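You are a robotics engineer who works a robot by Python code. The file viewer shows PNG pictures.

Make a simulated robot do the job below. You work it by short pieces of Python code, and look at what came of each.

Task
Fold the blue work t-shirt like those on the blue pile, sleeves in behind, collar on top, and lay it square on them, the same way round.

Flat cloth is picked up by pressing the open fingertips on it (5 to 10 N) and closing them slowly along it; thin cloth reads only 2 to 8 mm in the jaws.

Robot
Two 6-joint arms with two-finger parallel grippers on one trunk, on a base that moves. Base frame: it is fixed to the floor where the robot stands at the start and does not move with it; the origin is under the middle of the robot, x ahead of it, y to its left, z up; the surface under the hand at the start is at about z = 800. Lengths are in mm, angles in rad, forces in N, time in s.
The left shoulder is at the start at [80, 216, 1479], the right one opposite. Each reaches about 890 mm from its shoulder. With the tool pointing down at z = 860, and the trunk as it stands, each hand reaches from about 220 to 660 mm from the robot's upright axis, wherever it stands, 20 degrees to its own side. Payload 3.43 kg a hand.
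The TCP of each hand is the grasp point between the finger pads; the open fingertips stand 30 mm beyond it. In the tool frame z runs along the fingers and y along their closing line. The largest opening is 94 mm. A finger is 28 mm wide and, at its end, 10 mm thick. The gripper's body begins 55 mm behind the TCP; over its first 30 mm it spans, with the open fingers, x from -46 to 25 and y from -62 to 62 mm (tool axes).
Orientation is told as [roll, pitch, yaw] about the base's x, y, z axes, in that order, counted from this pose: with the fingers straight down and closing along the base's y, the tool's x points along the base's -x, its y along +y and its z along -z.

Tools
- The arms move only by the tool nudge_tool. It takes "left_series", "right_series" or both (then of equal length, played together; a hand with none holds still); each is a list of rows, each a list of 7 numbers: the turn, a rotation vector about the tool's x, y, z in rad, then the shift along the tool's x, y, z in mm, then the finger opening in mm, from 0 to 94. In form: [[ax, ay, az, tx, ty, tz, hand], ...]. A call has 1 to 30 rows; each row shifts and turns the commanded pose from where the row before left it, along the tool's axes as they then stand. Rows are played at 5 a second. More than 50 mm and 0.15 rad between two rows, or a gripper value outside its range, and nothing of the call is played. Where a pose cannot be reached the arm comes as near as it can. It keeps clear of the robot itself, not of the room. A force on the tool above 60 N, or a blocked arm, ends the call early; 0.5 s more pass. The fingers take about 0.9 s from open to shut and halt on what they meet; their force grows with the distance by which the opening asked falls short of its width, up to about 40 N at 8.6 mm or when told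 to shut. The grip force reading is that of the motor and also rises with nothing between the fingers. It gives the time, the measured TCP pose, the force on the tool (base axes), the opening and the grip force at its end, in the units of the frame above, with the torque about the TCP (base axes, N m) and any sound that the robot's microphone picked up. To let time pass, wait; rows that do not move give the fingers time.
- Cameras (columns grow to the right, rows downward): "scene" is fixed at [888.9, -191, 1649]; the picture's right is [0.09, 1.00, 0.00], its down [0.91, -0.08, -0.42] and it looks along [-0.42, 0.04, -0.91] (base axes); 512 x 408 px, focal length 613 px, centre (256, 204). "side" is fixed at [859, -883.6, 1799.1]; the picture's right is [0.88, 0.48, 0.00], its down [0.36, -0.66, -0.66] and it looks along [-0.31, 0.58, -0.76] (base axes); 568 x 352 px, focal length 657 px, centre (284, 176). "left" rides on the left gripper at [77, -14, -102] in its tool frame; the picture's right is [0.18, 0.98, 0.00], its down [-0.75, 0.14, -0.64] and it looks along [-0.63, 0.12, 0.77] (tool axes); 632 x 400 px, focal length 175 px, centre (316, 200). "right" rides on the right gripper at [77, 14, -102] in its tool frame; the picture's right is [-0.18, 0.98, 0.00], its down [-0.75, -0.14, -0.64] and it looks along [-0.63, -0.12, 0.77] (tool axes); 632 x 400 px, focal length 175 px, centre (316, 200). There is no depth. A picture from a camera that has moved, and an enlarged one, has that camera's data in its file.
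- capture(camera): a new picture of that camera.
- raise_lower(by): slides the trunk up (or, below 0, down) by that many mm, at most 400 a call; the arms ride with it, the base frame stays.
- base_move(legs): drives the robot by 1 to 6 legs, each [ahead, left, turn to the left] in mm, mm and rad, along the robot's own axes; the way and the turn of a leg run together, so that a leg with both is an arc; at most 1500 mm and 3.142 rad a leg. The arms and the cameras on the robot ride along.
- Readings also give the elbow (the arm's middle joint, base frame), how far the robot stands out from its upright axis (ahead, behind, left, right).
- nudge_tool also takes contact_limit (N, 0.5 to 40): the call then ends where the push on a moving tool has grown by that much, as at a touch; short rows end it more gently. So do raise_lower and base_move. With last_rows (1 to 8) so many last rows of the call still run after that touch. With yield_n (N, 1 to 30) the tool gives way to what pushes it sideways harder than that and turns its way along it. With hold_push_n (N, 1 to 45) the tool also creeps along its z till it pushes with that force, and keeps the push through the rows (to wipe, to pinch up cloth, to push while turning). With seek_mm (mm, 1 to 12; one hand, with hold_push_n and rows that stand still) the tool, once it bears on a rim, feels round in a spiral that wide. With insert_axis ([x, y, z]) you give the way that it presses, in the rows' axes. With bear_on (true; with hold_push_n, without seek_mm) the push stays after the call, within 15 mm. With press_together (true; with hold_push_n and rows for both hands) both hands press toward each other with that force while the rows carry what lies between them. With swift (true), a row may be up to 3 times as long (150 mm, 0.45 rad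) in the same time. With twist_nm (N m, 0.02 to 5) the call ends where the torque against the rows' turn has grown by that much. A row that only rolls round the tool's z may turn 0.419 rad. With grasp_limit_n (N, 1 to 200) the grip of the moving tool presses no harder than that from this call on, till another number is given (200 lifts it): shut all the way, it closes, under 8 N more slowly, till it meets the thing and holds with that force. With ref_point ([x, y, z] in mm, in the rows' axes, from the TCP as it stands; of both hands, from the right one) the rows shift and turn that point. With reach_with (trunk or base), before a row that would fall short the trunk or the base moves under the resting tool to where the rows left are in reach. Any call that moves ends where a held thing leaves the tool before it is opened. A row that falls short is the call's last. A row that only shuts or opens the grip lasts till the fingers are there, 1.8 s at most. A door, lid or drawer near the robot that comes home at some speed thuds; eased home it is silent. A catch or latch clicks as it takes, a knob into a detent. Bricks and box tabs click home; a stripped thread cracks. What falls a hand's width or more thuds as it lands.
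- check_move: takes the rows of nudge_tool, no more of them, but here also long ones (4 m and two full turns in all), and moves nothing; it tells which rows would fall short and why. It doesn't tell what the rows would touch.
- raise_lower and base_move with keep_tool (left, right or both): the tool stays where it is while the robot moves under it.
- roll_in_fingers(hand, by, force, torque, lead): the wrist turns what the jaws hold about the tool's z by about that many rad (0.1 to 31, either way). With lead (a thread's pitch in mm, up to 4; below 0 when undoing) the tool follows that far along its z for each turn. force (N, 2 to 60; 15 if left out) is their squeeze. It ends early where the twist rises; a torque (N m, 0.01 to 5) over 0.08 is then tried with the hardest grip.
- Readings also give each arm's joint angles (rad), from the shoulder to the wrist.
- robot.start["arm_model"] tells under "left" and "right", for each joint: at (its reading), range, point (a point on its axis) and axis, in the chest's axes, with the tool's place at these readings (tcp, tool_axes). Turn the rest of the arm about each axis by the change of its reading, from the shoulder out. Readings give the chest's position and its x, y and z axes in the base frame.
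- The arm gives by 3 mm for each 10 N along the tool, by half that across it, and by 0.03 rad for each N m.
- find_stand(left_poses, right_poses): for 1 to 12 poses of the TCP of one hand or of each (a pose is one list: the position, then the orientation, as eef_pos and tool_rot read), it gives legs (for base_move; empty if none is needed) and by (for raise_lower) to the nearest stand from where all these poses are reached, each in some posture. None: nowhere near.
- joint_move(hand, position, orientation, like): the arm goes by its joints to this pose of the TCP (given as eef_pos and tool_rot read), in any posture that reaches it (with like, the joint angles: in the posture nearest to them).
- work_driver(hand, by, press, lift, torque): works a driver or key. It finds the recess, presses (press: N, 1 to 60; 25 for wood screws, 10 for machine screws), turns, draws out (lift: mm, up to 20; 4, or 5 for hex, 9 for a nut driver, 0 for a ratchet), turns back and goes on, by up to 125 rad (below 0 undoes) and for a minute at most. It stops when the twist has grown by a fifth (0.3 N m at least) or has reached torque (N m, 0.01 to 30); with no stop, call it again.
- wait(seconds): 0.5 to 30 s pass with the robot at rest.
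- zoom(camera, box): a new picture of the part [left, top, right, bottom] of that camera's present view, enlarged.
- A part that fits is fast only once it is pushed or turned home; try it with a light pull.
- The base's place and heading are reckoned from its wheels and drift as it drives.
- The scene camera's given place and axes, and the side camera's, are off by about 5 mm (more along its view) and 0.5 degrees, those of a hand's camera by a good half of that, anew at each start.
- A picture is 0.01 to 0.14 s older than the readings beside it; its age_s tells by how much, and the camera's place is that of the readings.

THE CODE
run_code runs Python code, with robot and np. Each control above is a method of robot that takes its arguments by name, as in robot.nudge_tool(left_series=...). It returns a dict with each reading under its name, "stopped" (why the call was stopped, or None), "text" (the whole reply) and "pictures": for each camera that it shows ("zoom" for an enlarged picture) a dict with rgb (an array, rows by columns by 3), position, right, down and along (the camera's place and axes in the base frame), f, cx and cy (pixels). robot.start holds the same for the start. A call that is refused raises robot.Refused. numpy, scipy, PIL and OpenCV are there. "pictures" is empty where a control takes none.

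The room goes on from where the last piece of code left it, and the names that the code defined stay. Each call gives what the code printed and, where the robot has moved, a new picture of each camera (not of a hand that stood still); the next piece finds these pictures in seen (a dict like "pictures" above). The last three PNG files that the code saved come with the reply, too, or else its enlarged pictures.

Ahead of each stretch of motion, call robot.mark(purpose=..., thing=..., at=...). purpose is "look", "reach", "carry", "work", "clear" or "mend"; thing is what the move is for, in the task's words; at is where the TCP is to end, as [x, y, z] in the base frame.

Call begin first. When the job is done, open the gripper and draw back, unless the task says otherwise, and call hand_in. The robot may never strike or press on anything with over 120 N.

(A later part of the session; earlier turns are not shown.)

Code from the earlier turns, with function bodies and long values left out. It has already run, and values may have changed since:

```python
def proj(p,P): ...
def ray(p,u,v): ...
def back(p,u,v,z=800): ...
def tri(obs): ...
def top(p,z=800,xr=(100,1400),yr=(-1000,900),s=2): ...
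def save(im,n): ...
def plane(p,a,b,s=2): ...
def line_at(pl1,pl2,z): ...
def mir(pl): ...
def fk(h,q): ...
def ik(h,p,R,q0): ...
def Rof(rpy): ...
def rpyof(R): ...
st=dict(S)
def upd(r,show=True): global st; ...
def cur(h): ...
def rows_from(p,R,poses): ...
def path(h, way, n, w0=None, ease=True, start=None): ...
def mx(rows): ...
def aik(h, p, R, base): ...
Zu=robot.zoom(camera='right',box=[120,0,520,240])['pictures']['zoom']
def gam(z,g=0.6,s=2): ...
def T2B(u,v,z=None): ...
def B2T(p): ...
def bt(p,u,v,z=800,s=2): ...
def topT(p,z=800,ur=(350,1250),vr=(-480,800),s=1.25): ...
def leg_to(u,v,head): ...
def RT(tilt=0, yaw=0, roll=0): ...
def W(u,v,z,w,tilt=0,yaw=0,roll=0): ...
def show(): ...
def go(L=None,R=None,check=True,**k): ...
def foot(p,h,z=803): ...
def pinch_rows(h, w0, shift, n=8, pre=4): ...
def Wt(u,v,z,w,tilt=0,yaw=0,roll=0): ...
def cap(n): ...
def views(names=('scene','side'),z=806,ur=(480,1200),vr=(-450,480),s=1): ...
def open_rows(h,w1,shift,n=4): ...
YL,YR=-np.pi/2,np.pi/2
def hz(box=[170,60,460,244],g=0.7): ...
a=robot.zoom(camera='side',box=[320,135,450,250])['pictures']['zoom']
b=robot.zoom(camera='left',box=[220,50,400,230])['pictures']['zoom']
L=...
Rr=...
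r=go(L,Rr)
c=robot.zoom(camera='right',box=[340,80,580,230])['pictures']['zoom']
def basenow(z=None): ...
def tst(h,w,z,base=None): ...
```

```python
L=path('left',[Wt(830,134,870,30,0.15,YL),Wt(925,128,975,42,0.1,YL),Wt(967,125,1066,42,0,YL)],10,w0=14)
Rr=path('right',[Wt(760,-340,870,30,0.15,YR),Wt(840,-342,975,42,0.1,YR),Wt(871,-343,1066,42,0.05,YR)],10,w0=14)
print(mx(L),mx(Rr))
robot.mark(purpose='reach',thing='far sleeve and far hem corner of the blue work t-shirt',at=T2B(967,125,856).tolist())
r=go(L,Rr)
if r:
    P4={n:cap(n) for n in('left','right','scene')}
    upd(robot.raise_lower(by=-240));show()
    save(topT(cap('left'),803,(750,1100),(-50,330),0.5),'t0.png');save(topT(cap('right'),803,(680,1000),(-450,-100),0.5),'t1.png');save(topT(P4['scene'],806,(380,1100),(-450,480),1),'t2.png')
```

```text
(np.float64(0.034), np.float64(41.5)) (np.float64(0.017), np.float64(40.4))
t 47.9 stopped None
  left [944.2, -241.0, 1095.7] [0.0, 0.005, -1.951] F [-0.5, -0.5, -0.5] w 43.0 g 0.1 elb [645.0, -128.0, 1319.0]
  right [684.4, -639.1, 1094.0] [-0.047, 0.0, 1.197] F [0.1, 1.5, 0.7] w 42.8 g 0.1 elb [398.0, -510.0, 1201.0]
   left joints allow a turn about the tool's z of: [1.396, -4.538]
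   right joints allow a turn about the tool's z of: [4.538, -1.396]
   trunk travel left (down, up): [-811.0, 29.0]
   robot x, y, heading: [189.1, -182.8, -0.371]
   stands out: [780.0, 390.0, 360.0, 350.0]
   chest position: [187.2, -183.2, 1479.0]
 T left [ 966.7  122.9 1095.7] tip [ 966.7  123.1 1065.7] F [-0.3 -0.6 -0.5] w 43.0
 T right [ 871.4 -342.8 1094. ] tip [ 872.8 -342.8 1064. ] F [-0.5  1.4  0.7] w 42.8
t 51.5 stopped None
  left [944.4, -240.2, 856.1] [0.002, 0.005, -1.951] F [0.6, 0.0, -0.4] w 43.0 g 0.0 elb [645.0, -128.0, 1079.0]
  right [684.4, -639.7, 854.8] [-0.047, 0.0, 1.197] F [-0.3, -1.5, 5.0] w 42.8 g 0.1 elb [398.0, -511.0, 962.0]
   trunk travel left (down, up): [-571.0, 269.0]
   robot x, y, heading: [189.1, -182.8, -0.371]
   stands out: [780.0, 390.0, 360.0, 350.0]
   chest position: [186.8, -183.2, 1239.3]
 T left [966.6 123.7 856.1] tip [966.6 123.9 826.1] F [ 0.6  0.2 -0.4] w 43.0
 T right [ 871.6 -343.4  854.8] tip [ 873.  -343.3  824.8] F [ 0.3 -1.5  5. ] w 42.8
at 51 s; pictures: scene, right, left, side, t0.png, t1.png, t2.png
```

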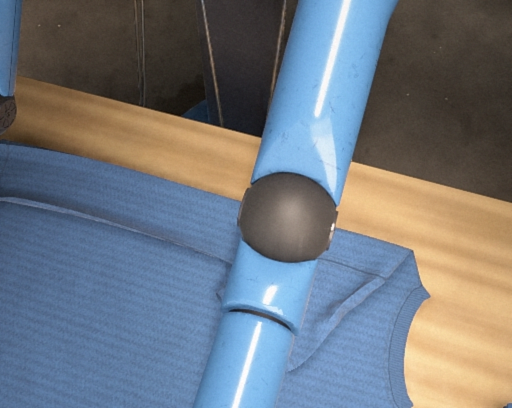

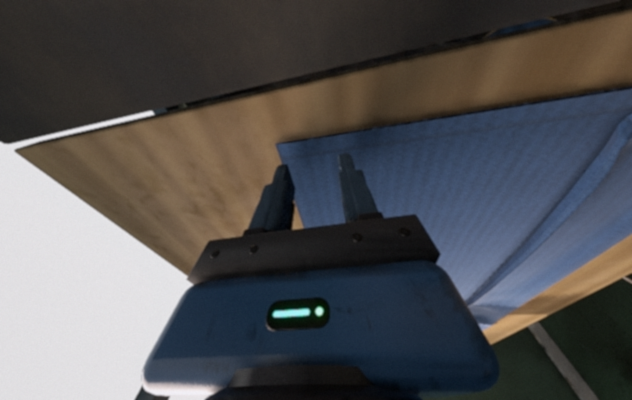

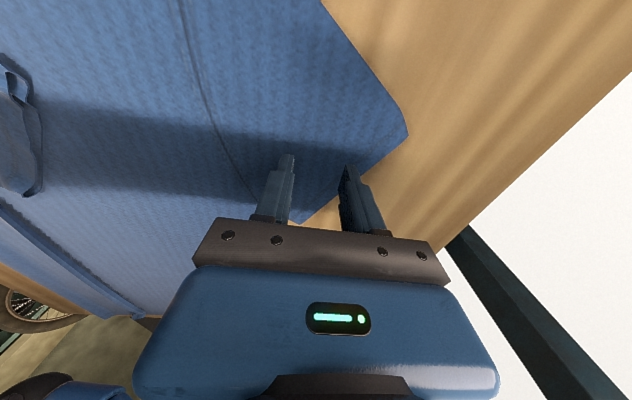

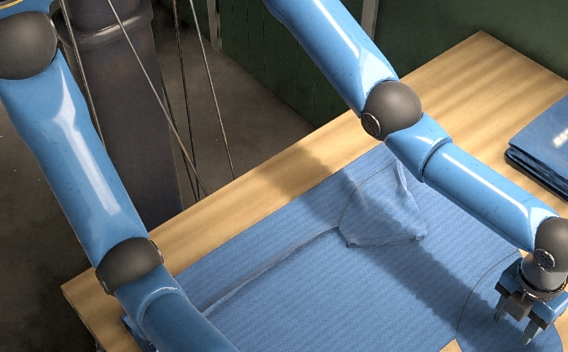

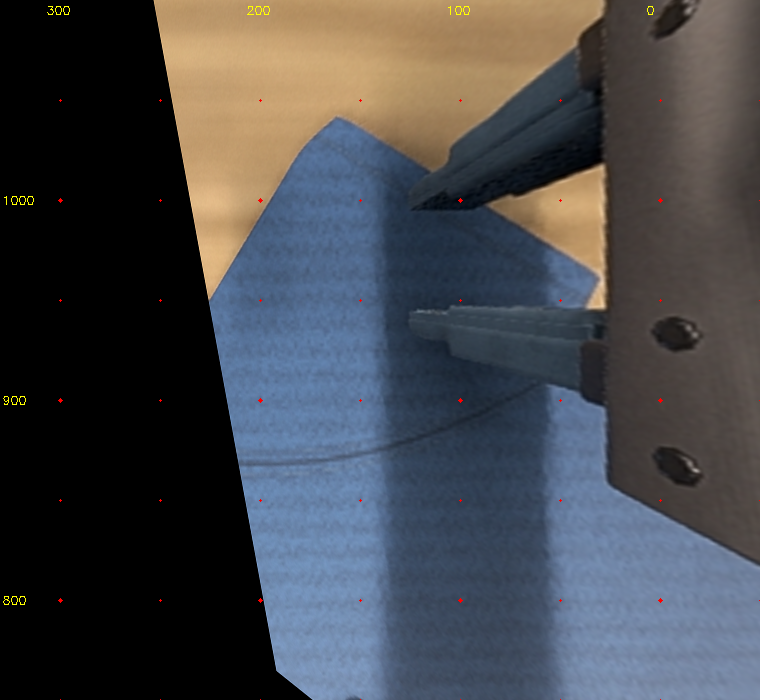

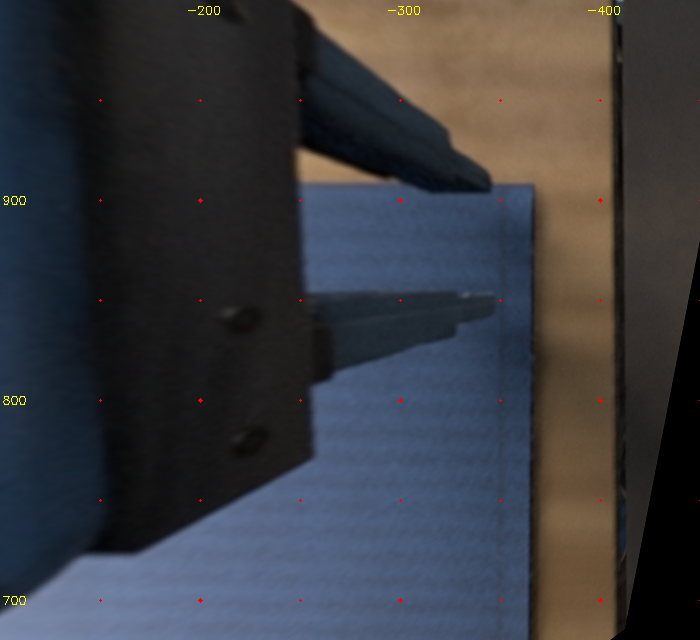

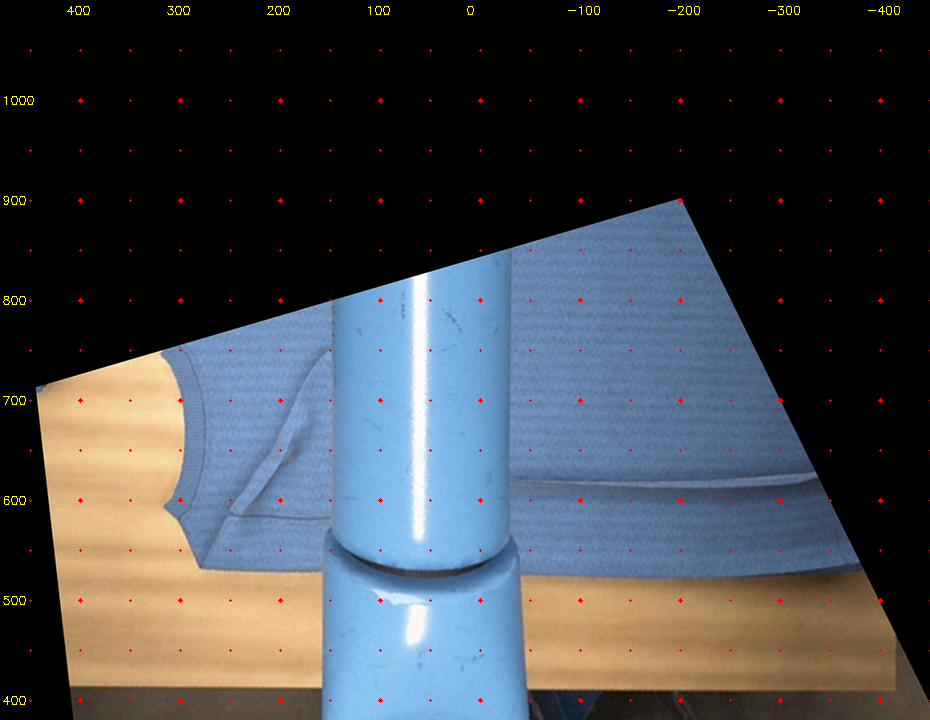

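```python
L=path('left',[Wt(973,129,815,38,0,YL),Wt(973,129,805,38,0,YL)],4,w0=42)
Rr=path('right',[Wt(877,-344,815,38,0,YR),Wt(877,-344,805,38,0,YR)],4,w0=42)
r=go(L,Rr)
if r:
    robot.mark(purpose='work',thing='pinch up the far side of the blue work t-shirt',at=T2B(958,129,832).tolist())
    r=go(pinch_rows('left',38,(-15,0),n=6),pinch_rows('right',38,(-15,0),n=6),check=False,hold_push_n=7)
    hz()
```

```text
t 53.3 stopped None
  left [951.8, -238.2, 834.6] [0.0, -0.002, -1.951] F [0.8, 0.7, 0.3] w 38.1 g 0.0 elb [659.0, -129.0, 1110.0]
  right [689.6, -642.4, 834.2] [0.005, -0.005, 1.197] F [0.7, -0.3, 2.6] w 37.7 g 0.0 elb [406.0, -515.0, 970.0]
   left joints allow a turn about the tool's z of: [1.396, -4.538]
   right joints allow a turn about the tool's z of: [4.538, -1.396]
   trunk travel left (down, up): [-571.0, 269.0]
   robot x, y, heading: [189.1, -182.8, -0.371]
   stands out: [780.0, 390.0, 360.0, 350.0]
   chest position: [187.2, -183.3, 1239.2]
 T left [972.7 128.3 834.6] tip [972.7 128.3 804.6] F [0.5 0.9 0.3] w 38.1
 T right [ 877.5 -344.   834.2] tip [ 877.3 -343.8  804.2] F [ 0.8 -0.   2.6] w 37.7
t 56.0 stopped None
  left [939.0, -233.0, 832.5] [0.005, -0.004, -1.953] F [3.0, -0.5, 7.7] w 4.6 g 5.7 elb [640.0, -122.0, 1066.0]
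  right [675.5, -636.5, 832.5] [-0.005, 0.0, 1.197] F [3.7, -2.0, 5.9] w 5.4 g 8.2 elb [393.1, -508.0, 958.0]
   left joints allow a turn about the tool's z of: [1.396, -4.538]
   right joints allow a turn about the tool's z of: [4.538, -1.396]
   trunk travel left (down, up): [-571.0, 269.0]
   robot x, y, heading: [189.2, -182.8, -0.371]
   stands out: [770.0, 390.0, 360.0, 350.0]
   chest position: [185.8, -182.8, 1239.3]
 T left [958.9 128.5 832.5] tip [959.1 128.3 802.5] F [3.  0.6 7.7] w 4.6
 T right [ 862.2 -343.6  832.5] tip [ 862.3 -343.6  802.5] F [ 4.2 -0.5  5.9] w 5.4
at 56 s; pictures: scene, right, left, side, z0.png
```

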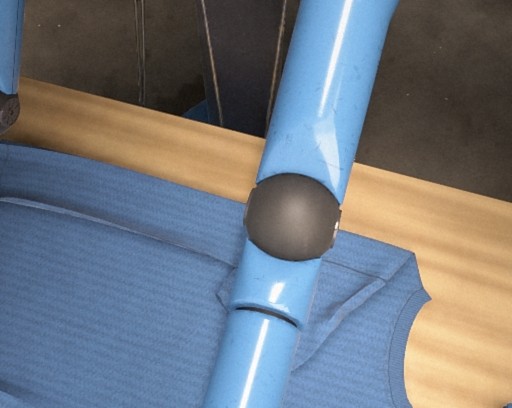

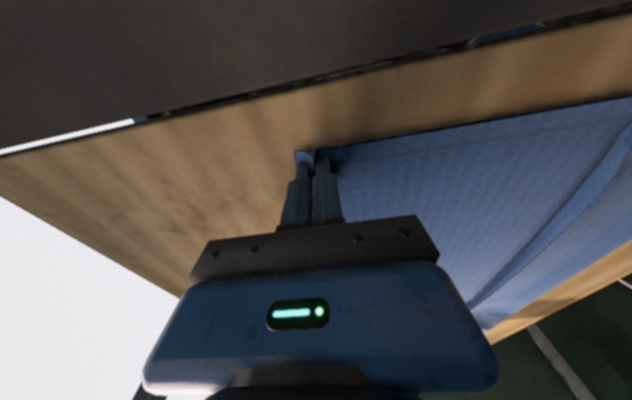

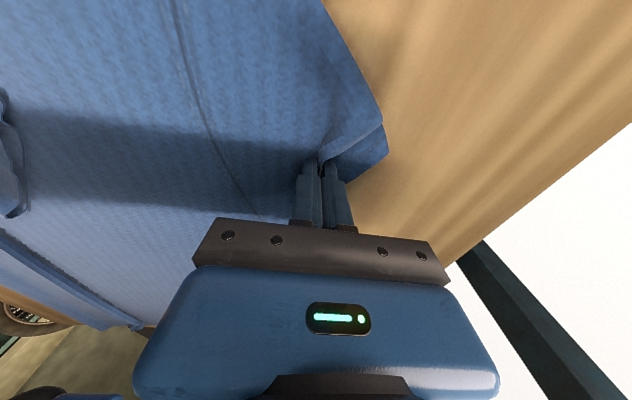

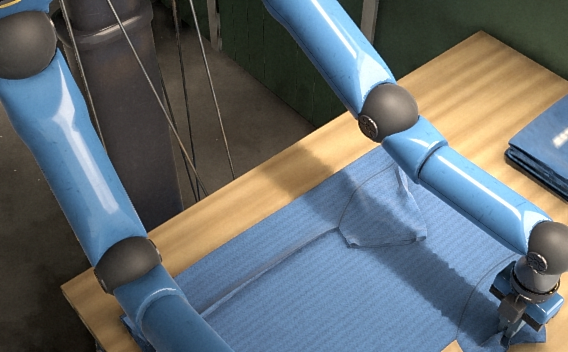

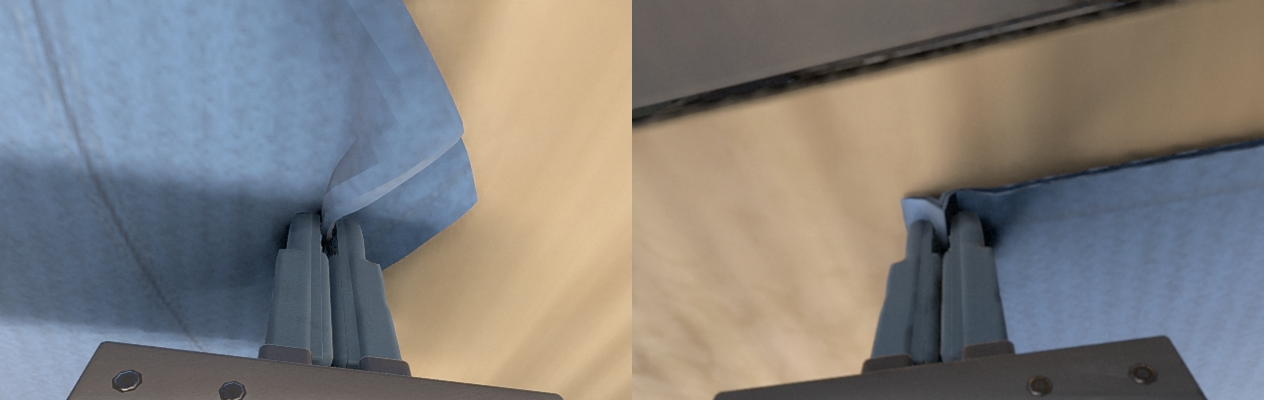

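```python
L=path('left',[Wt(940,128,858,0,0.15,YL),Wt(882,129,920,0,0.5,YL),Wt(803,130,942,0,0.75,YL)],11)
Rr=path('right',[Wt(855,-344,828,0,0.15,YR),Wt(832,-345,854,0,0.4,YR),Wt(799,-346,864,0,0.6,YR)],11)
print(mx(L),mx(Rr))
robot.mark(purpose='work',thing='fold the far side and sleeve of the blue work t-shirt in',at=T2B(640,130,855).tolist())
r=go(L,Rr)
if r:
    upd(robot.raise_lower(by=130,keep_tool='both'));show()
```

```text
(np.float64(0.095), np.float64(24.8)) (np.float64(0.068), np.float64(10.8))
t 58.6 stopped None
  left [774.6, -168.0, 960.9] [0.744, 0.007, -1.943] F [-0.4, 0.3, -0.6] w 4.2 g 5.0 elb [430.0, -43.0, 888.0]
  right [599.3, -609.2, 886.0] [-0.592, -0.005, 1.192] F [1.8, 0.7, 2.1] w 4.9 g 6.4 elb [252.0, -448.0, 883.0]
   left joints allow a turn about the tool's z of: [1.396, -4.538]
   right joints allow a turn about the tool's z of: [4.538, -1.222]
   trunk travel left (down, up): [-571.0, 269.0]
   robot x, y, heading: [189.1, -182.8, -0.371]
   stands out: [570.0, 390.0, 360.0, 350.0]
   chest position: [187.0, -183.0, 1239.3]
 T left [782.1 128.5 960.9] tip [802.4 128.7 938.8] F [-0.5  0.1 -0.6] w 4.2
 T right [ 781.3 -346.3  886. ] tip [ 798.  -346.2  861.1] F [1.4 1.3 2.1] w 4.9
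t 61.5 stopped None
  left [774.9, -167.8, 959.1] [0.742, 0.007, -1.943] F [0.0, 0.7, -0.3] w 4.2 g 4.7 elb [361.0, -18.9, 1003.0]
  right [600.5, -609.2, 885.9] [-0.592, -0.005, 1.194] F [0.6, -0.4, 3.1] w 4.9 g 6.1 elb [211.0, -427.0, 1003.0]
   trunk travel left (down, up): [-701.0, 139.0]
   robot x, y, heading: [189.1, -182.8, -0.371]
   stands out: [570.0, 390.0, 360.0, 350.0]
   chest position: [187.2, -183.1, 1366.1]
 T left [782.3 128.8 959.1] tip [802.6 129.  937. ] F [-0.3  0.7 -0.3] w 4.2
 T right [ 782.4 -345.8  885.9] tip [ 799.1 -345.7  861. ] F [ 0.7 -0.2  3.1] w 4.9
at 62 s; pictures: scene, right, left, side
```

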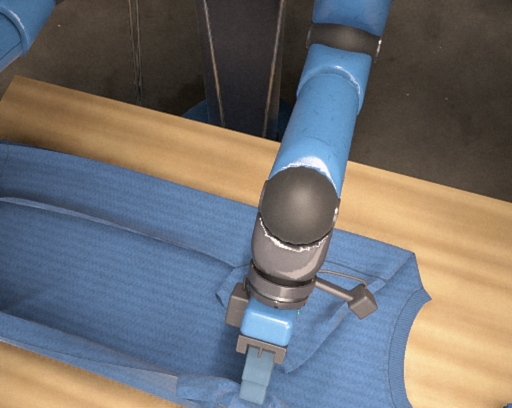

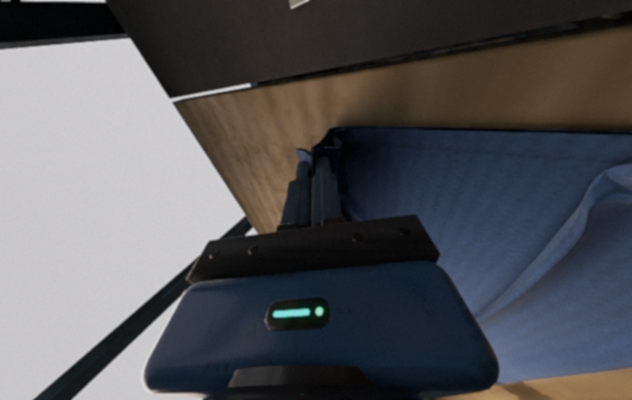

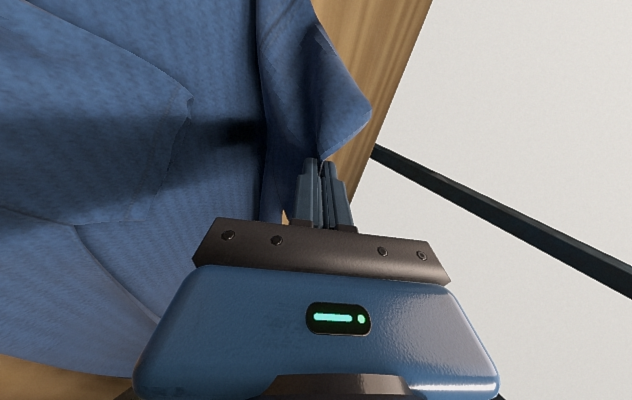

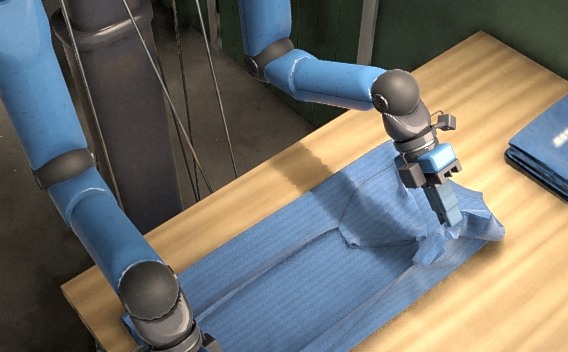

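```python
L=path('left',[Wt(725,131,905,0,0.85,YL),Wt(672,132,842,0,0.95,YL)],8)
Rr=path('right',[Wt(772,-346,854,0,0.8,YR),Wt(753,-346,836,0,0.95,YR)],8)
print(mx(L),mx(Rr))
r=go(L,Rr)
if r: views(('scene','side'),806,(380,1100)); hz([100,20,530,292])
```

```text
(np.float64(0.033), np.float64(25.3)) (np.float64(0.055), np.float64(10.1))
t 63.7 stopped None
  left [650.6, -115.7, 860.1] [0.951, -0.007, -1.943] F [0.6, 0.9, 1.1] w 4.2 g 5.1 elb [192.0, 29.0, 1036.0]
  right [549.7, -589.9, 853.7] [-0.951, 0.0, 1.189] F [-0.6, 0.2, 3.4] w 4.9 g 6.1 elb [116.0, -377.0, 1010.0]
   left joints allow a turn about the tool's z of: [1.222, -4.712]
   right joints allow a turn about the tool's z of: [4.712, -1.222]
   trunk travel left (down, up): [-701.0, 139.0]
   robot x, y, heading: [189.1, -182.8, -0.371]
   stands out: [520.0, 390.0, 360.0, 350.0]
   chest position: [186.8, -183.1, 1366.1]
 T left [647.6 131.5 860.1] tip [672.  131.5 842.7] F [0.2 1.1 1.1] w 4.2
 T right [ 728.  -346.6  853.7] tip [ 752.5 -346.7  836.3] F [-0.6 -0.   3.4] w 4.9
at 64 s; pictures: scene, right, left, side, t0.png, t1.png, z0.png
```

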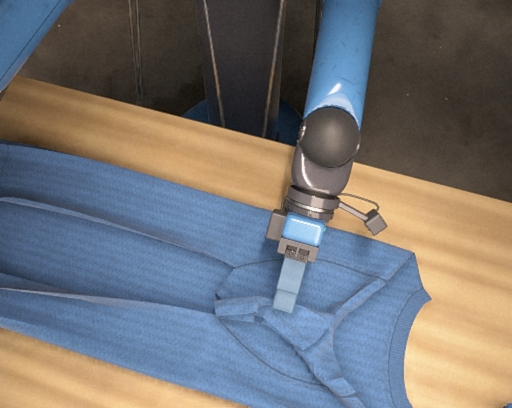

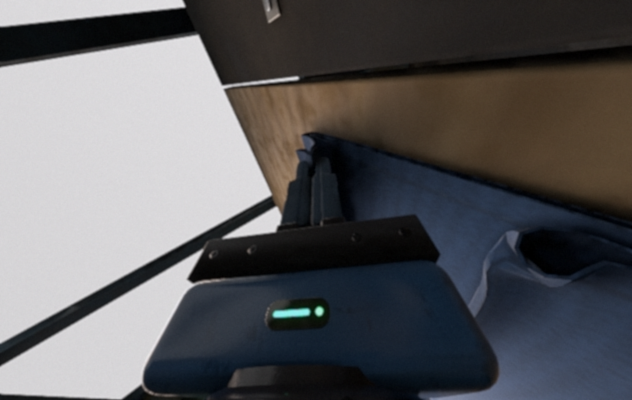

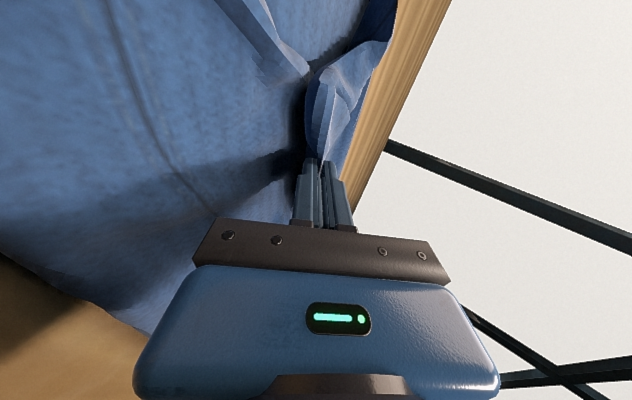

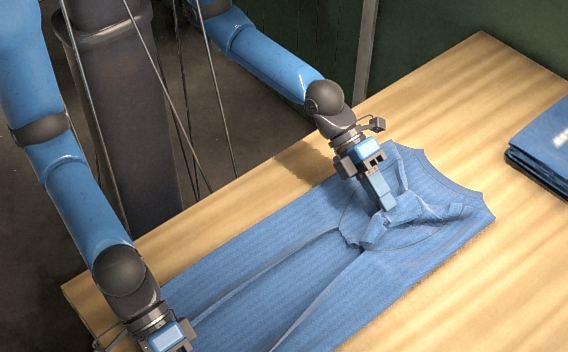

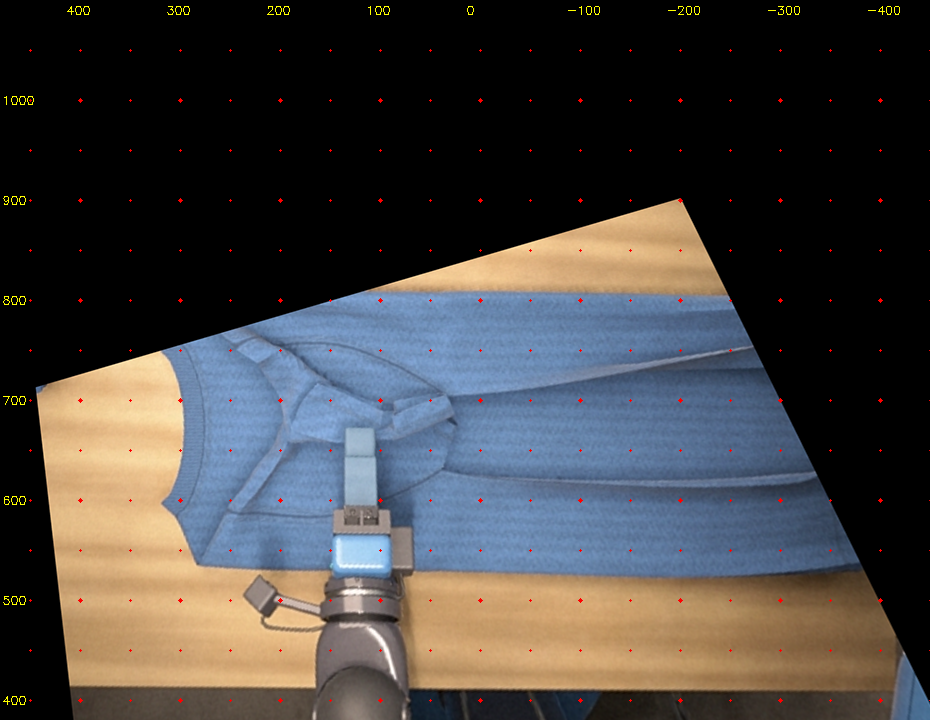

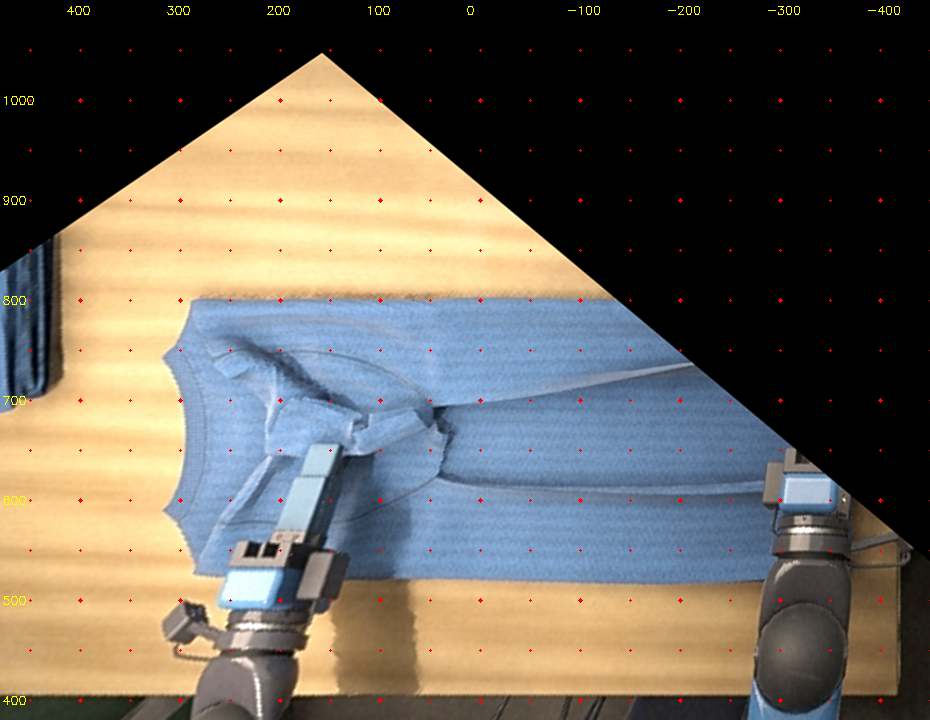

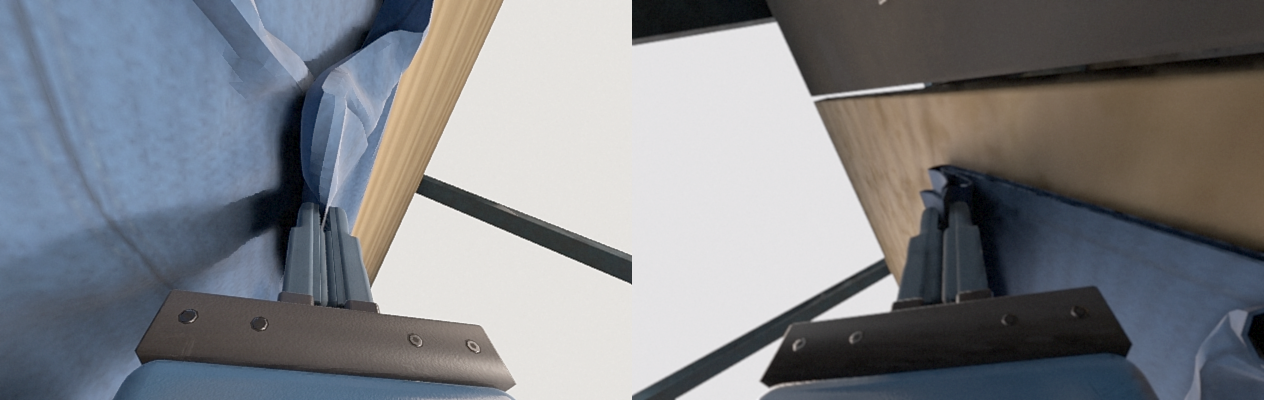

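```python
a=Wt(661,132,840,0,0.95,YL);b=Wt(741,-346,833,0,0.95,YR)
L=path('left',[a],1,ease=False);Rr=path('right',[b],1,ease=False)
L+=path('left',[Wt(655,132,842,30,0.95,YL),Wt(640,132,846,36,0.9,YL)],5,w0=20,start=a[:2],ease=False)
Rr+=path('right',[Wt(735,-346,835,30,0.95,YR),Wt(720,-346,838,36,0.9,YR)],5,w0=20,start=b[:2],ease=False)
robot.mark(purpose='clear',thing='far side of the blue work t-shirt',at=T2B(617,132,865).tolist())
r=go(L,Rr)
if r: views(('scene','side'),810,(380,1100)); hz([100,20,530,292])
```

```text
t 65.9 stopped None
  left [621.6, -103.9, 865.3] [0.899, 0.004, -1.951] F [1.0, 1.0, 0.2] w 35.7 g 0.1 elb [167.0, 32.0, 1048.0]
  right [520.5, -577.6, 856.4] [-0.899, 0.003, 1.196] F [2.9, -1.2, 2.7] w 35.5 g 0.0 elb [94.0, -363.0, 1017.0]
   left joints allow a turn about the tool's z of: [1.222, -4.712]
   right joints allow a turn about the tool's z of: [4.712, -1.222]
   trunk travel left (down, up): [-701.0, 139.0]
   robot x, y, heading: [189.1, -182.8, -0.371]
   stands out: [500.0, 390.0, 360.0, 350.0]
   chest position: [186.8, -183.1, 1366.1]
 T left [616.3 131.9 865.3] tip [639.8 131.8 846.6] F [0.6 1.3 0.2] w 35.7
 T right [ 696.4 -345.8  856.4] tip [ 719.9 -345.9  837.7] F [ 3.1 -0.1  2.7] w 35.5
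at 66 s; pictures: scene, right, left, side, t0.png, t1.png, z0.png
```

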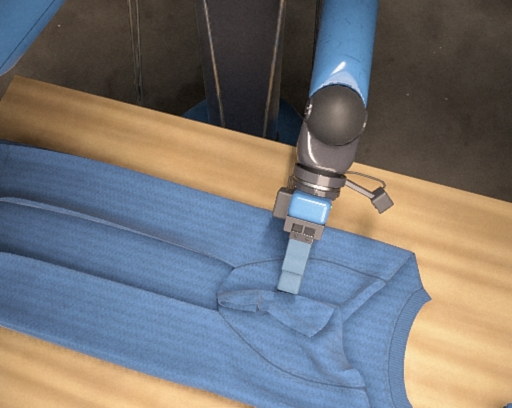

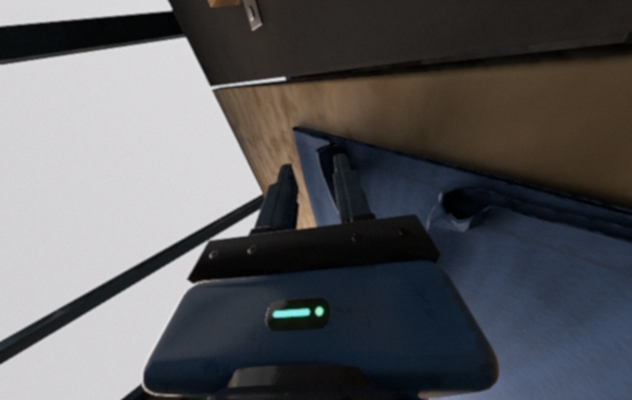

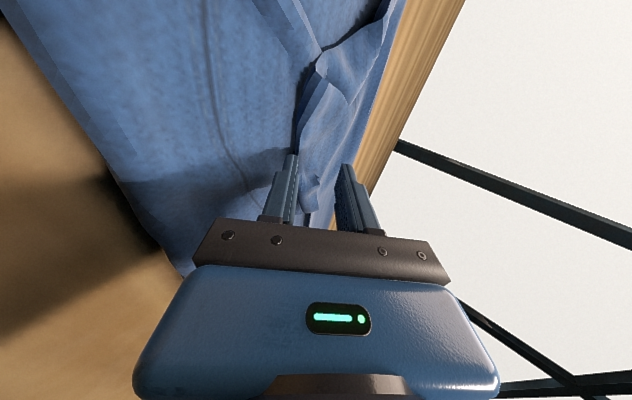

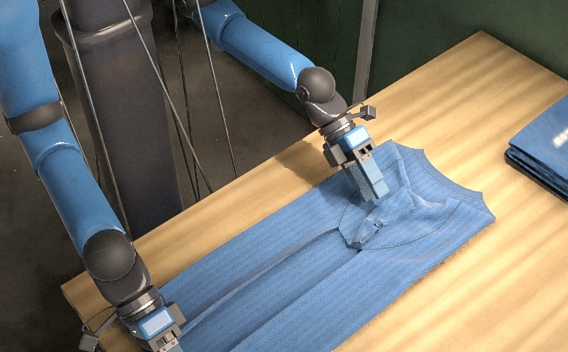

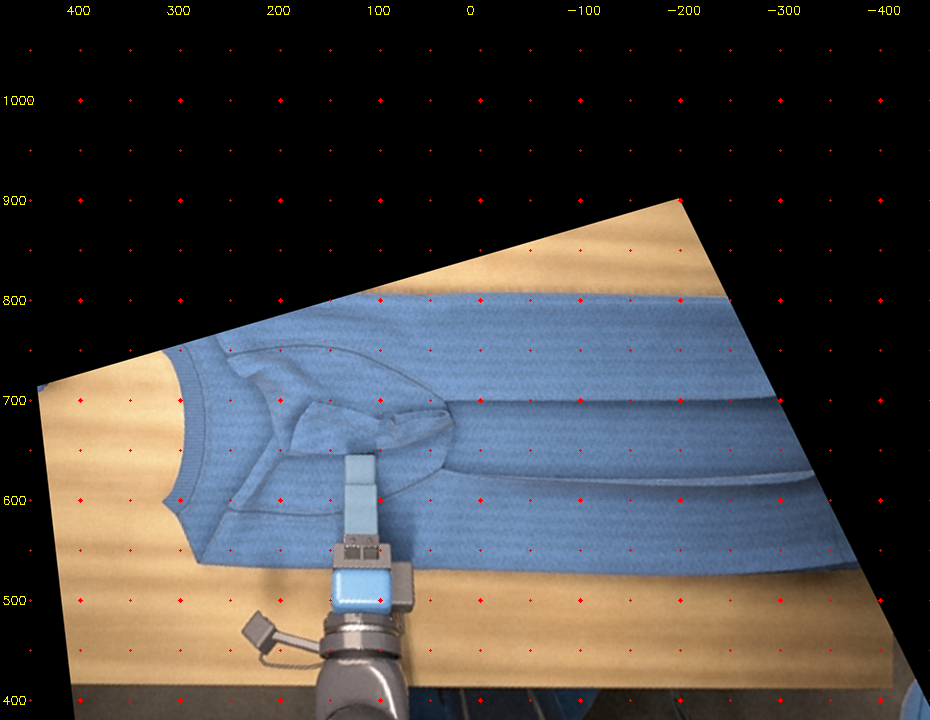

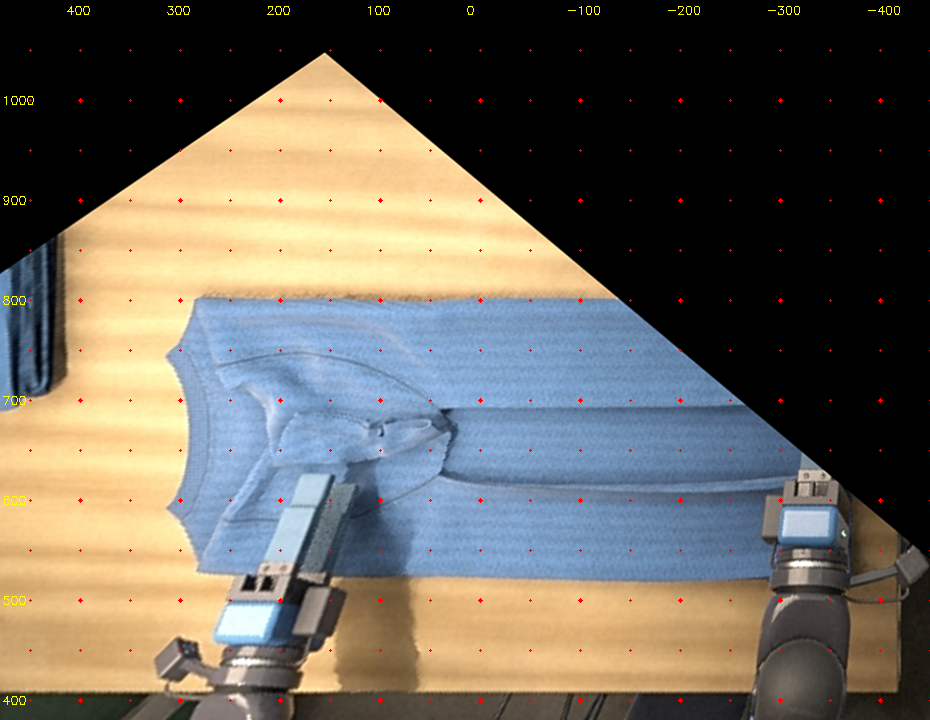

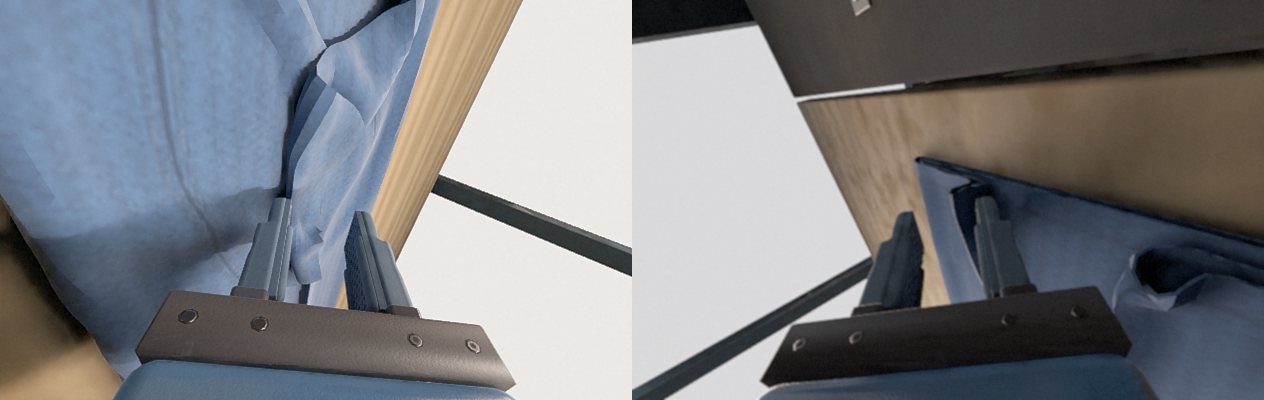

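```python
print('neighbour legs',bt(Zu,70,365,0),bt(Zu,125,385,0))
L=path('left',[Wt(665,134,875,24,0.7,YL),Wt(725,140,862,0,0.35,YL),Wt(738,142,823,0,0.25,YL),Wt(660,142,821,0,0.25,YL),Wt(572,142,818,0,0.25,YL)],22,w0=36,ease=False)
for x in L:
    if x[6]<14: x[6]=0.
Rr=path('right',[Wt(695,-346,852,38,0.8,YR),Wt(640,-300,880,42,0.35,YR*0.55),Wt(572,-215,865,42,0,0)],22,w0=36)
print(mx(L),mx(Rr))
robot.mark(purpose='work',thing='smooth the far sleeve of the blue work t-shirt',at=T2B(565,142,847).tolist())
r=go(L,Rr)
if r: views(('scene','side'),810,(380,1100))
```

```text
neighbour legs [  721. -1079.     0.] [ 739. -996.    0.]
(np.float64(0.056), np.float64(22.2)) (np.float64(0.106), np.float64(15.9))
t 70.7 stopped None
  left [577.4, -75.3, 846.7] [0.249, -0.002, -1.948] F [1.1, -1.4, 0.3] w 0.0 g 31.4 elb [220.0, 17.0, 1023.0]
  right [453.0, -410.2, 895.2] [-0.003, 0.0, -0.377] F [1.0, -2.5, 0.8] w 41.7 g 0.0 elb [149.0, -413.0, 1004.0]
   left joints allow a turn about the tool's z of: [1.222, -4.712]
   right joints allow a turn about the tool's z of: [2.618, -3.316]
   trunk travel left (down, up): [-701.0, 139.0]
   robot x, y, heading: [189.1, -182.8, -0.371]
   stands out: [380.0, 390.0, 360.0, 340.0]
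   chest position: [186.6, -183.0, 1366.1]
 T left [564.7 142.2 846.7] tip [572.1 142.1 817.6] F [ 1.5 -0.9  0.3] w 0.0
 T right [ 572.1 -215.   895.2] tip [ 572.1 -215.1  865.2] F [ 1.8 -2.   0.8] w 41.7
at 71 s; pictures: scene, right, left, side, t0.png, t1.png
```

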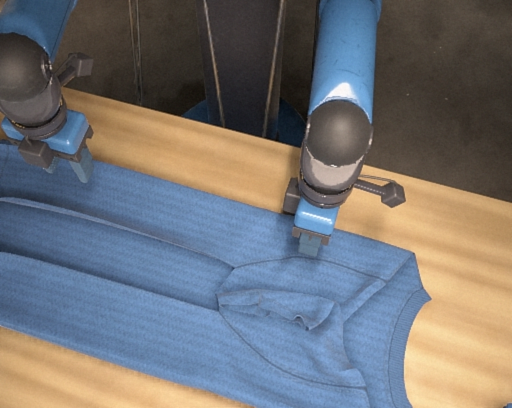

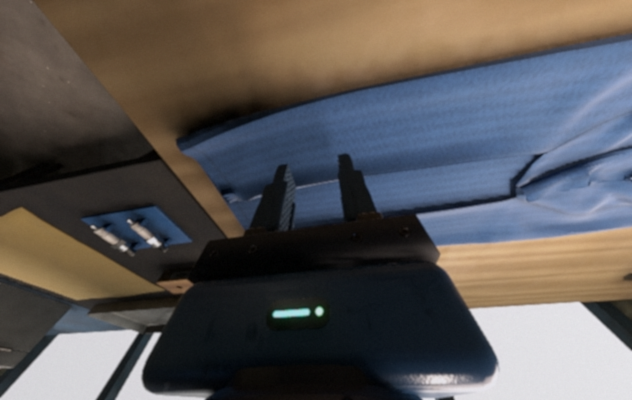

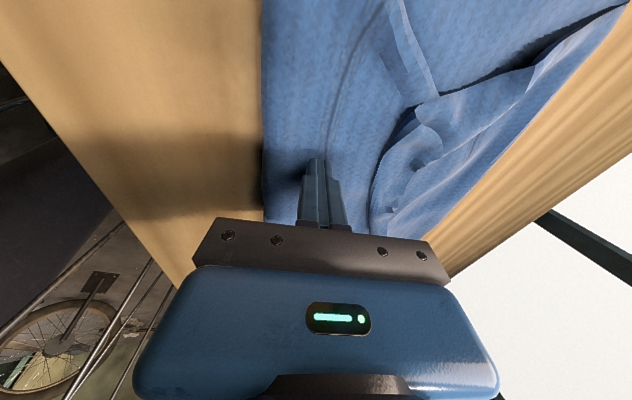

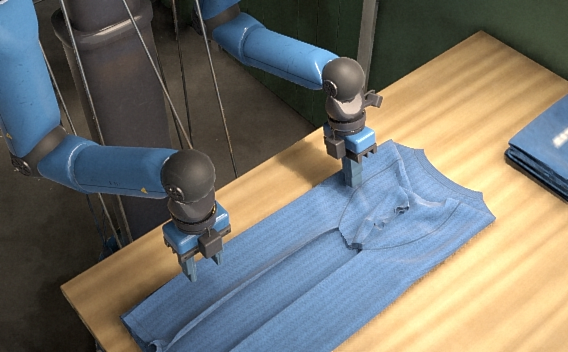

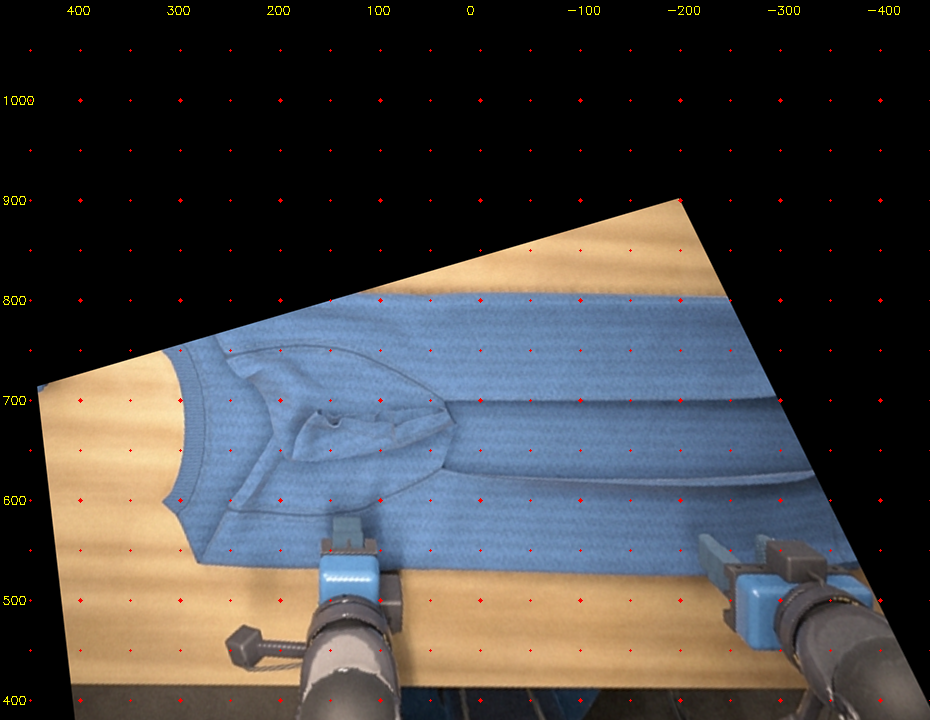

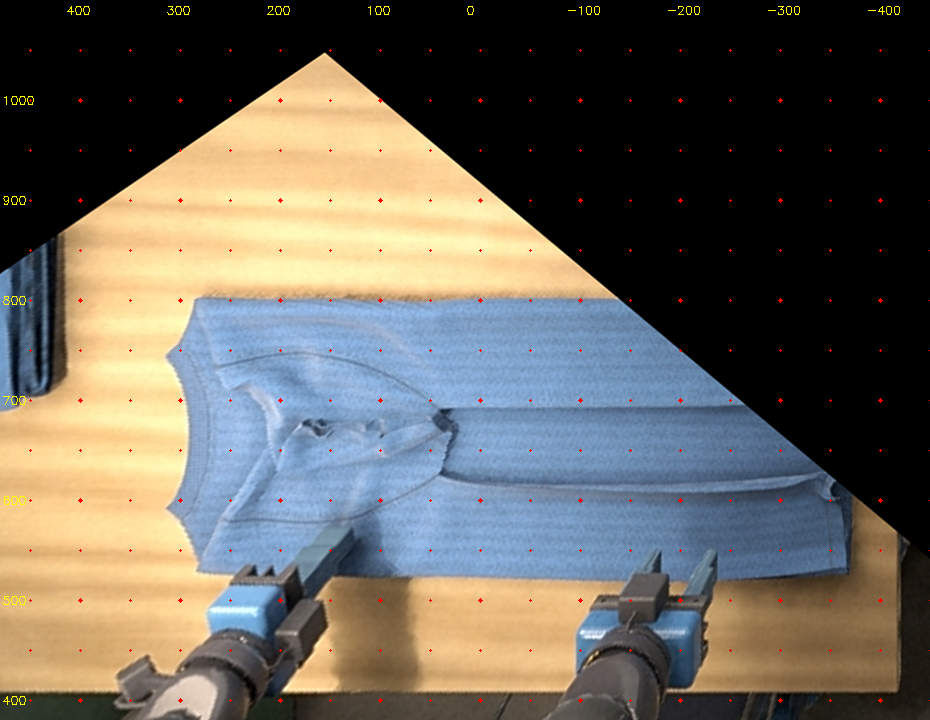

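```python
a=robot.zoom(camera='side',box=[330,150,470,260])['pictures']['zoom'];save(gam(a,1.0),'z0.png')
b=robot.zoom(camera='scene',box=[205,255,385,400])['pictures']['zoom'];save(gam(b,1.0),'z1.png')
c=robot.zoom(camera='left',box=[330,30,590,240])['pictures']['zoom'];save(gam(c,0.9),'z2.png')
```

```text
at 71 s; pictures: z0.png, z1.png, z2.png
```

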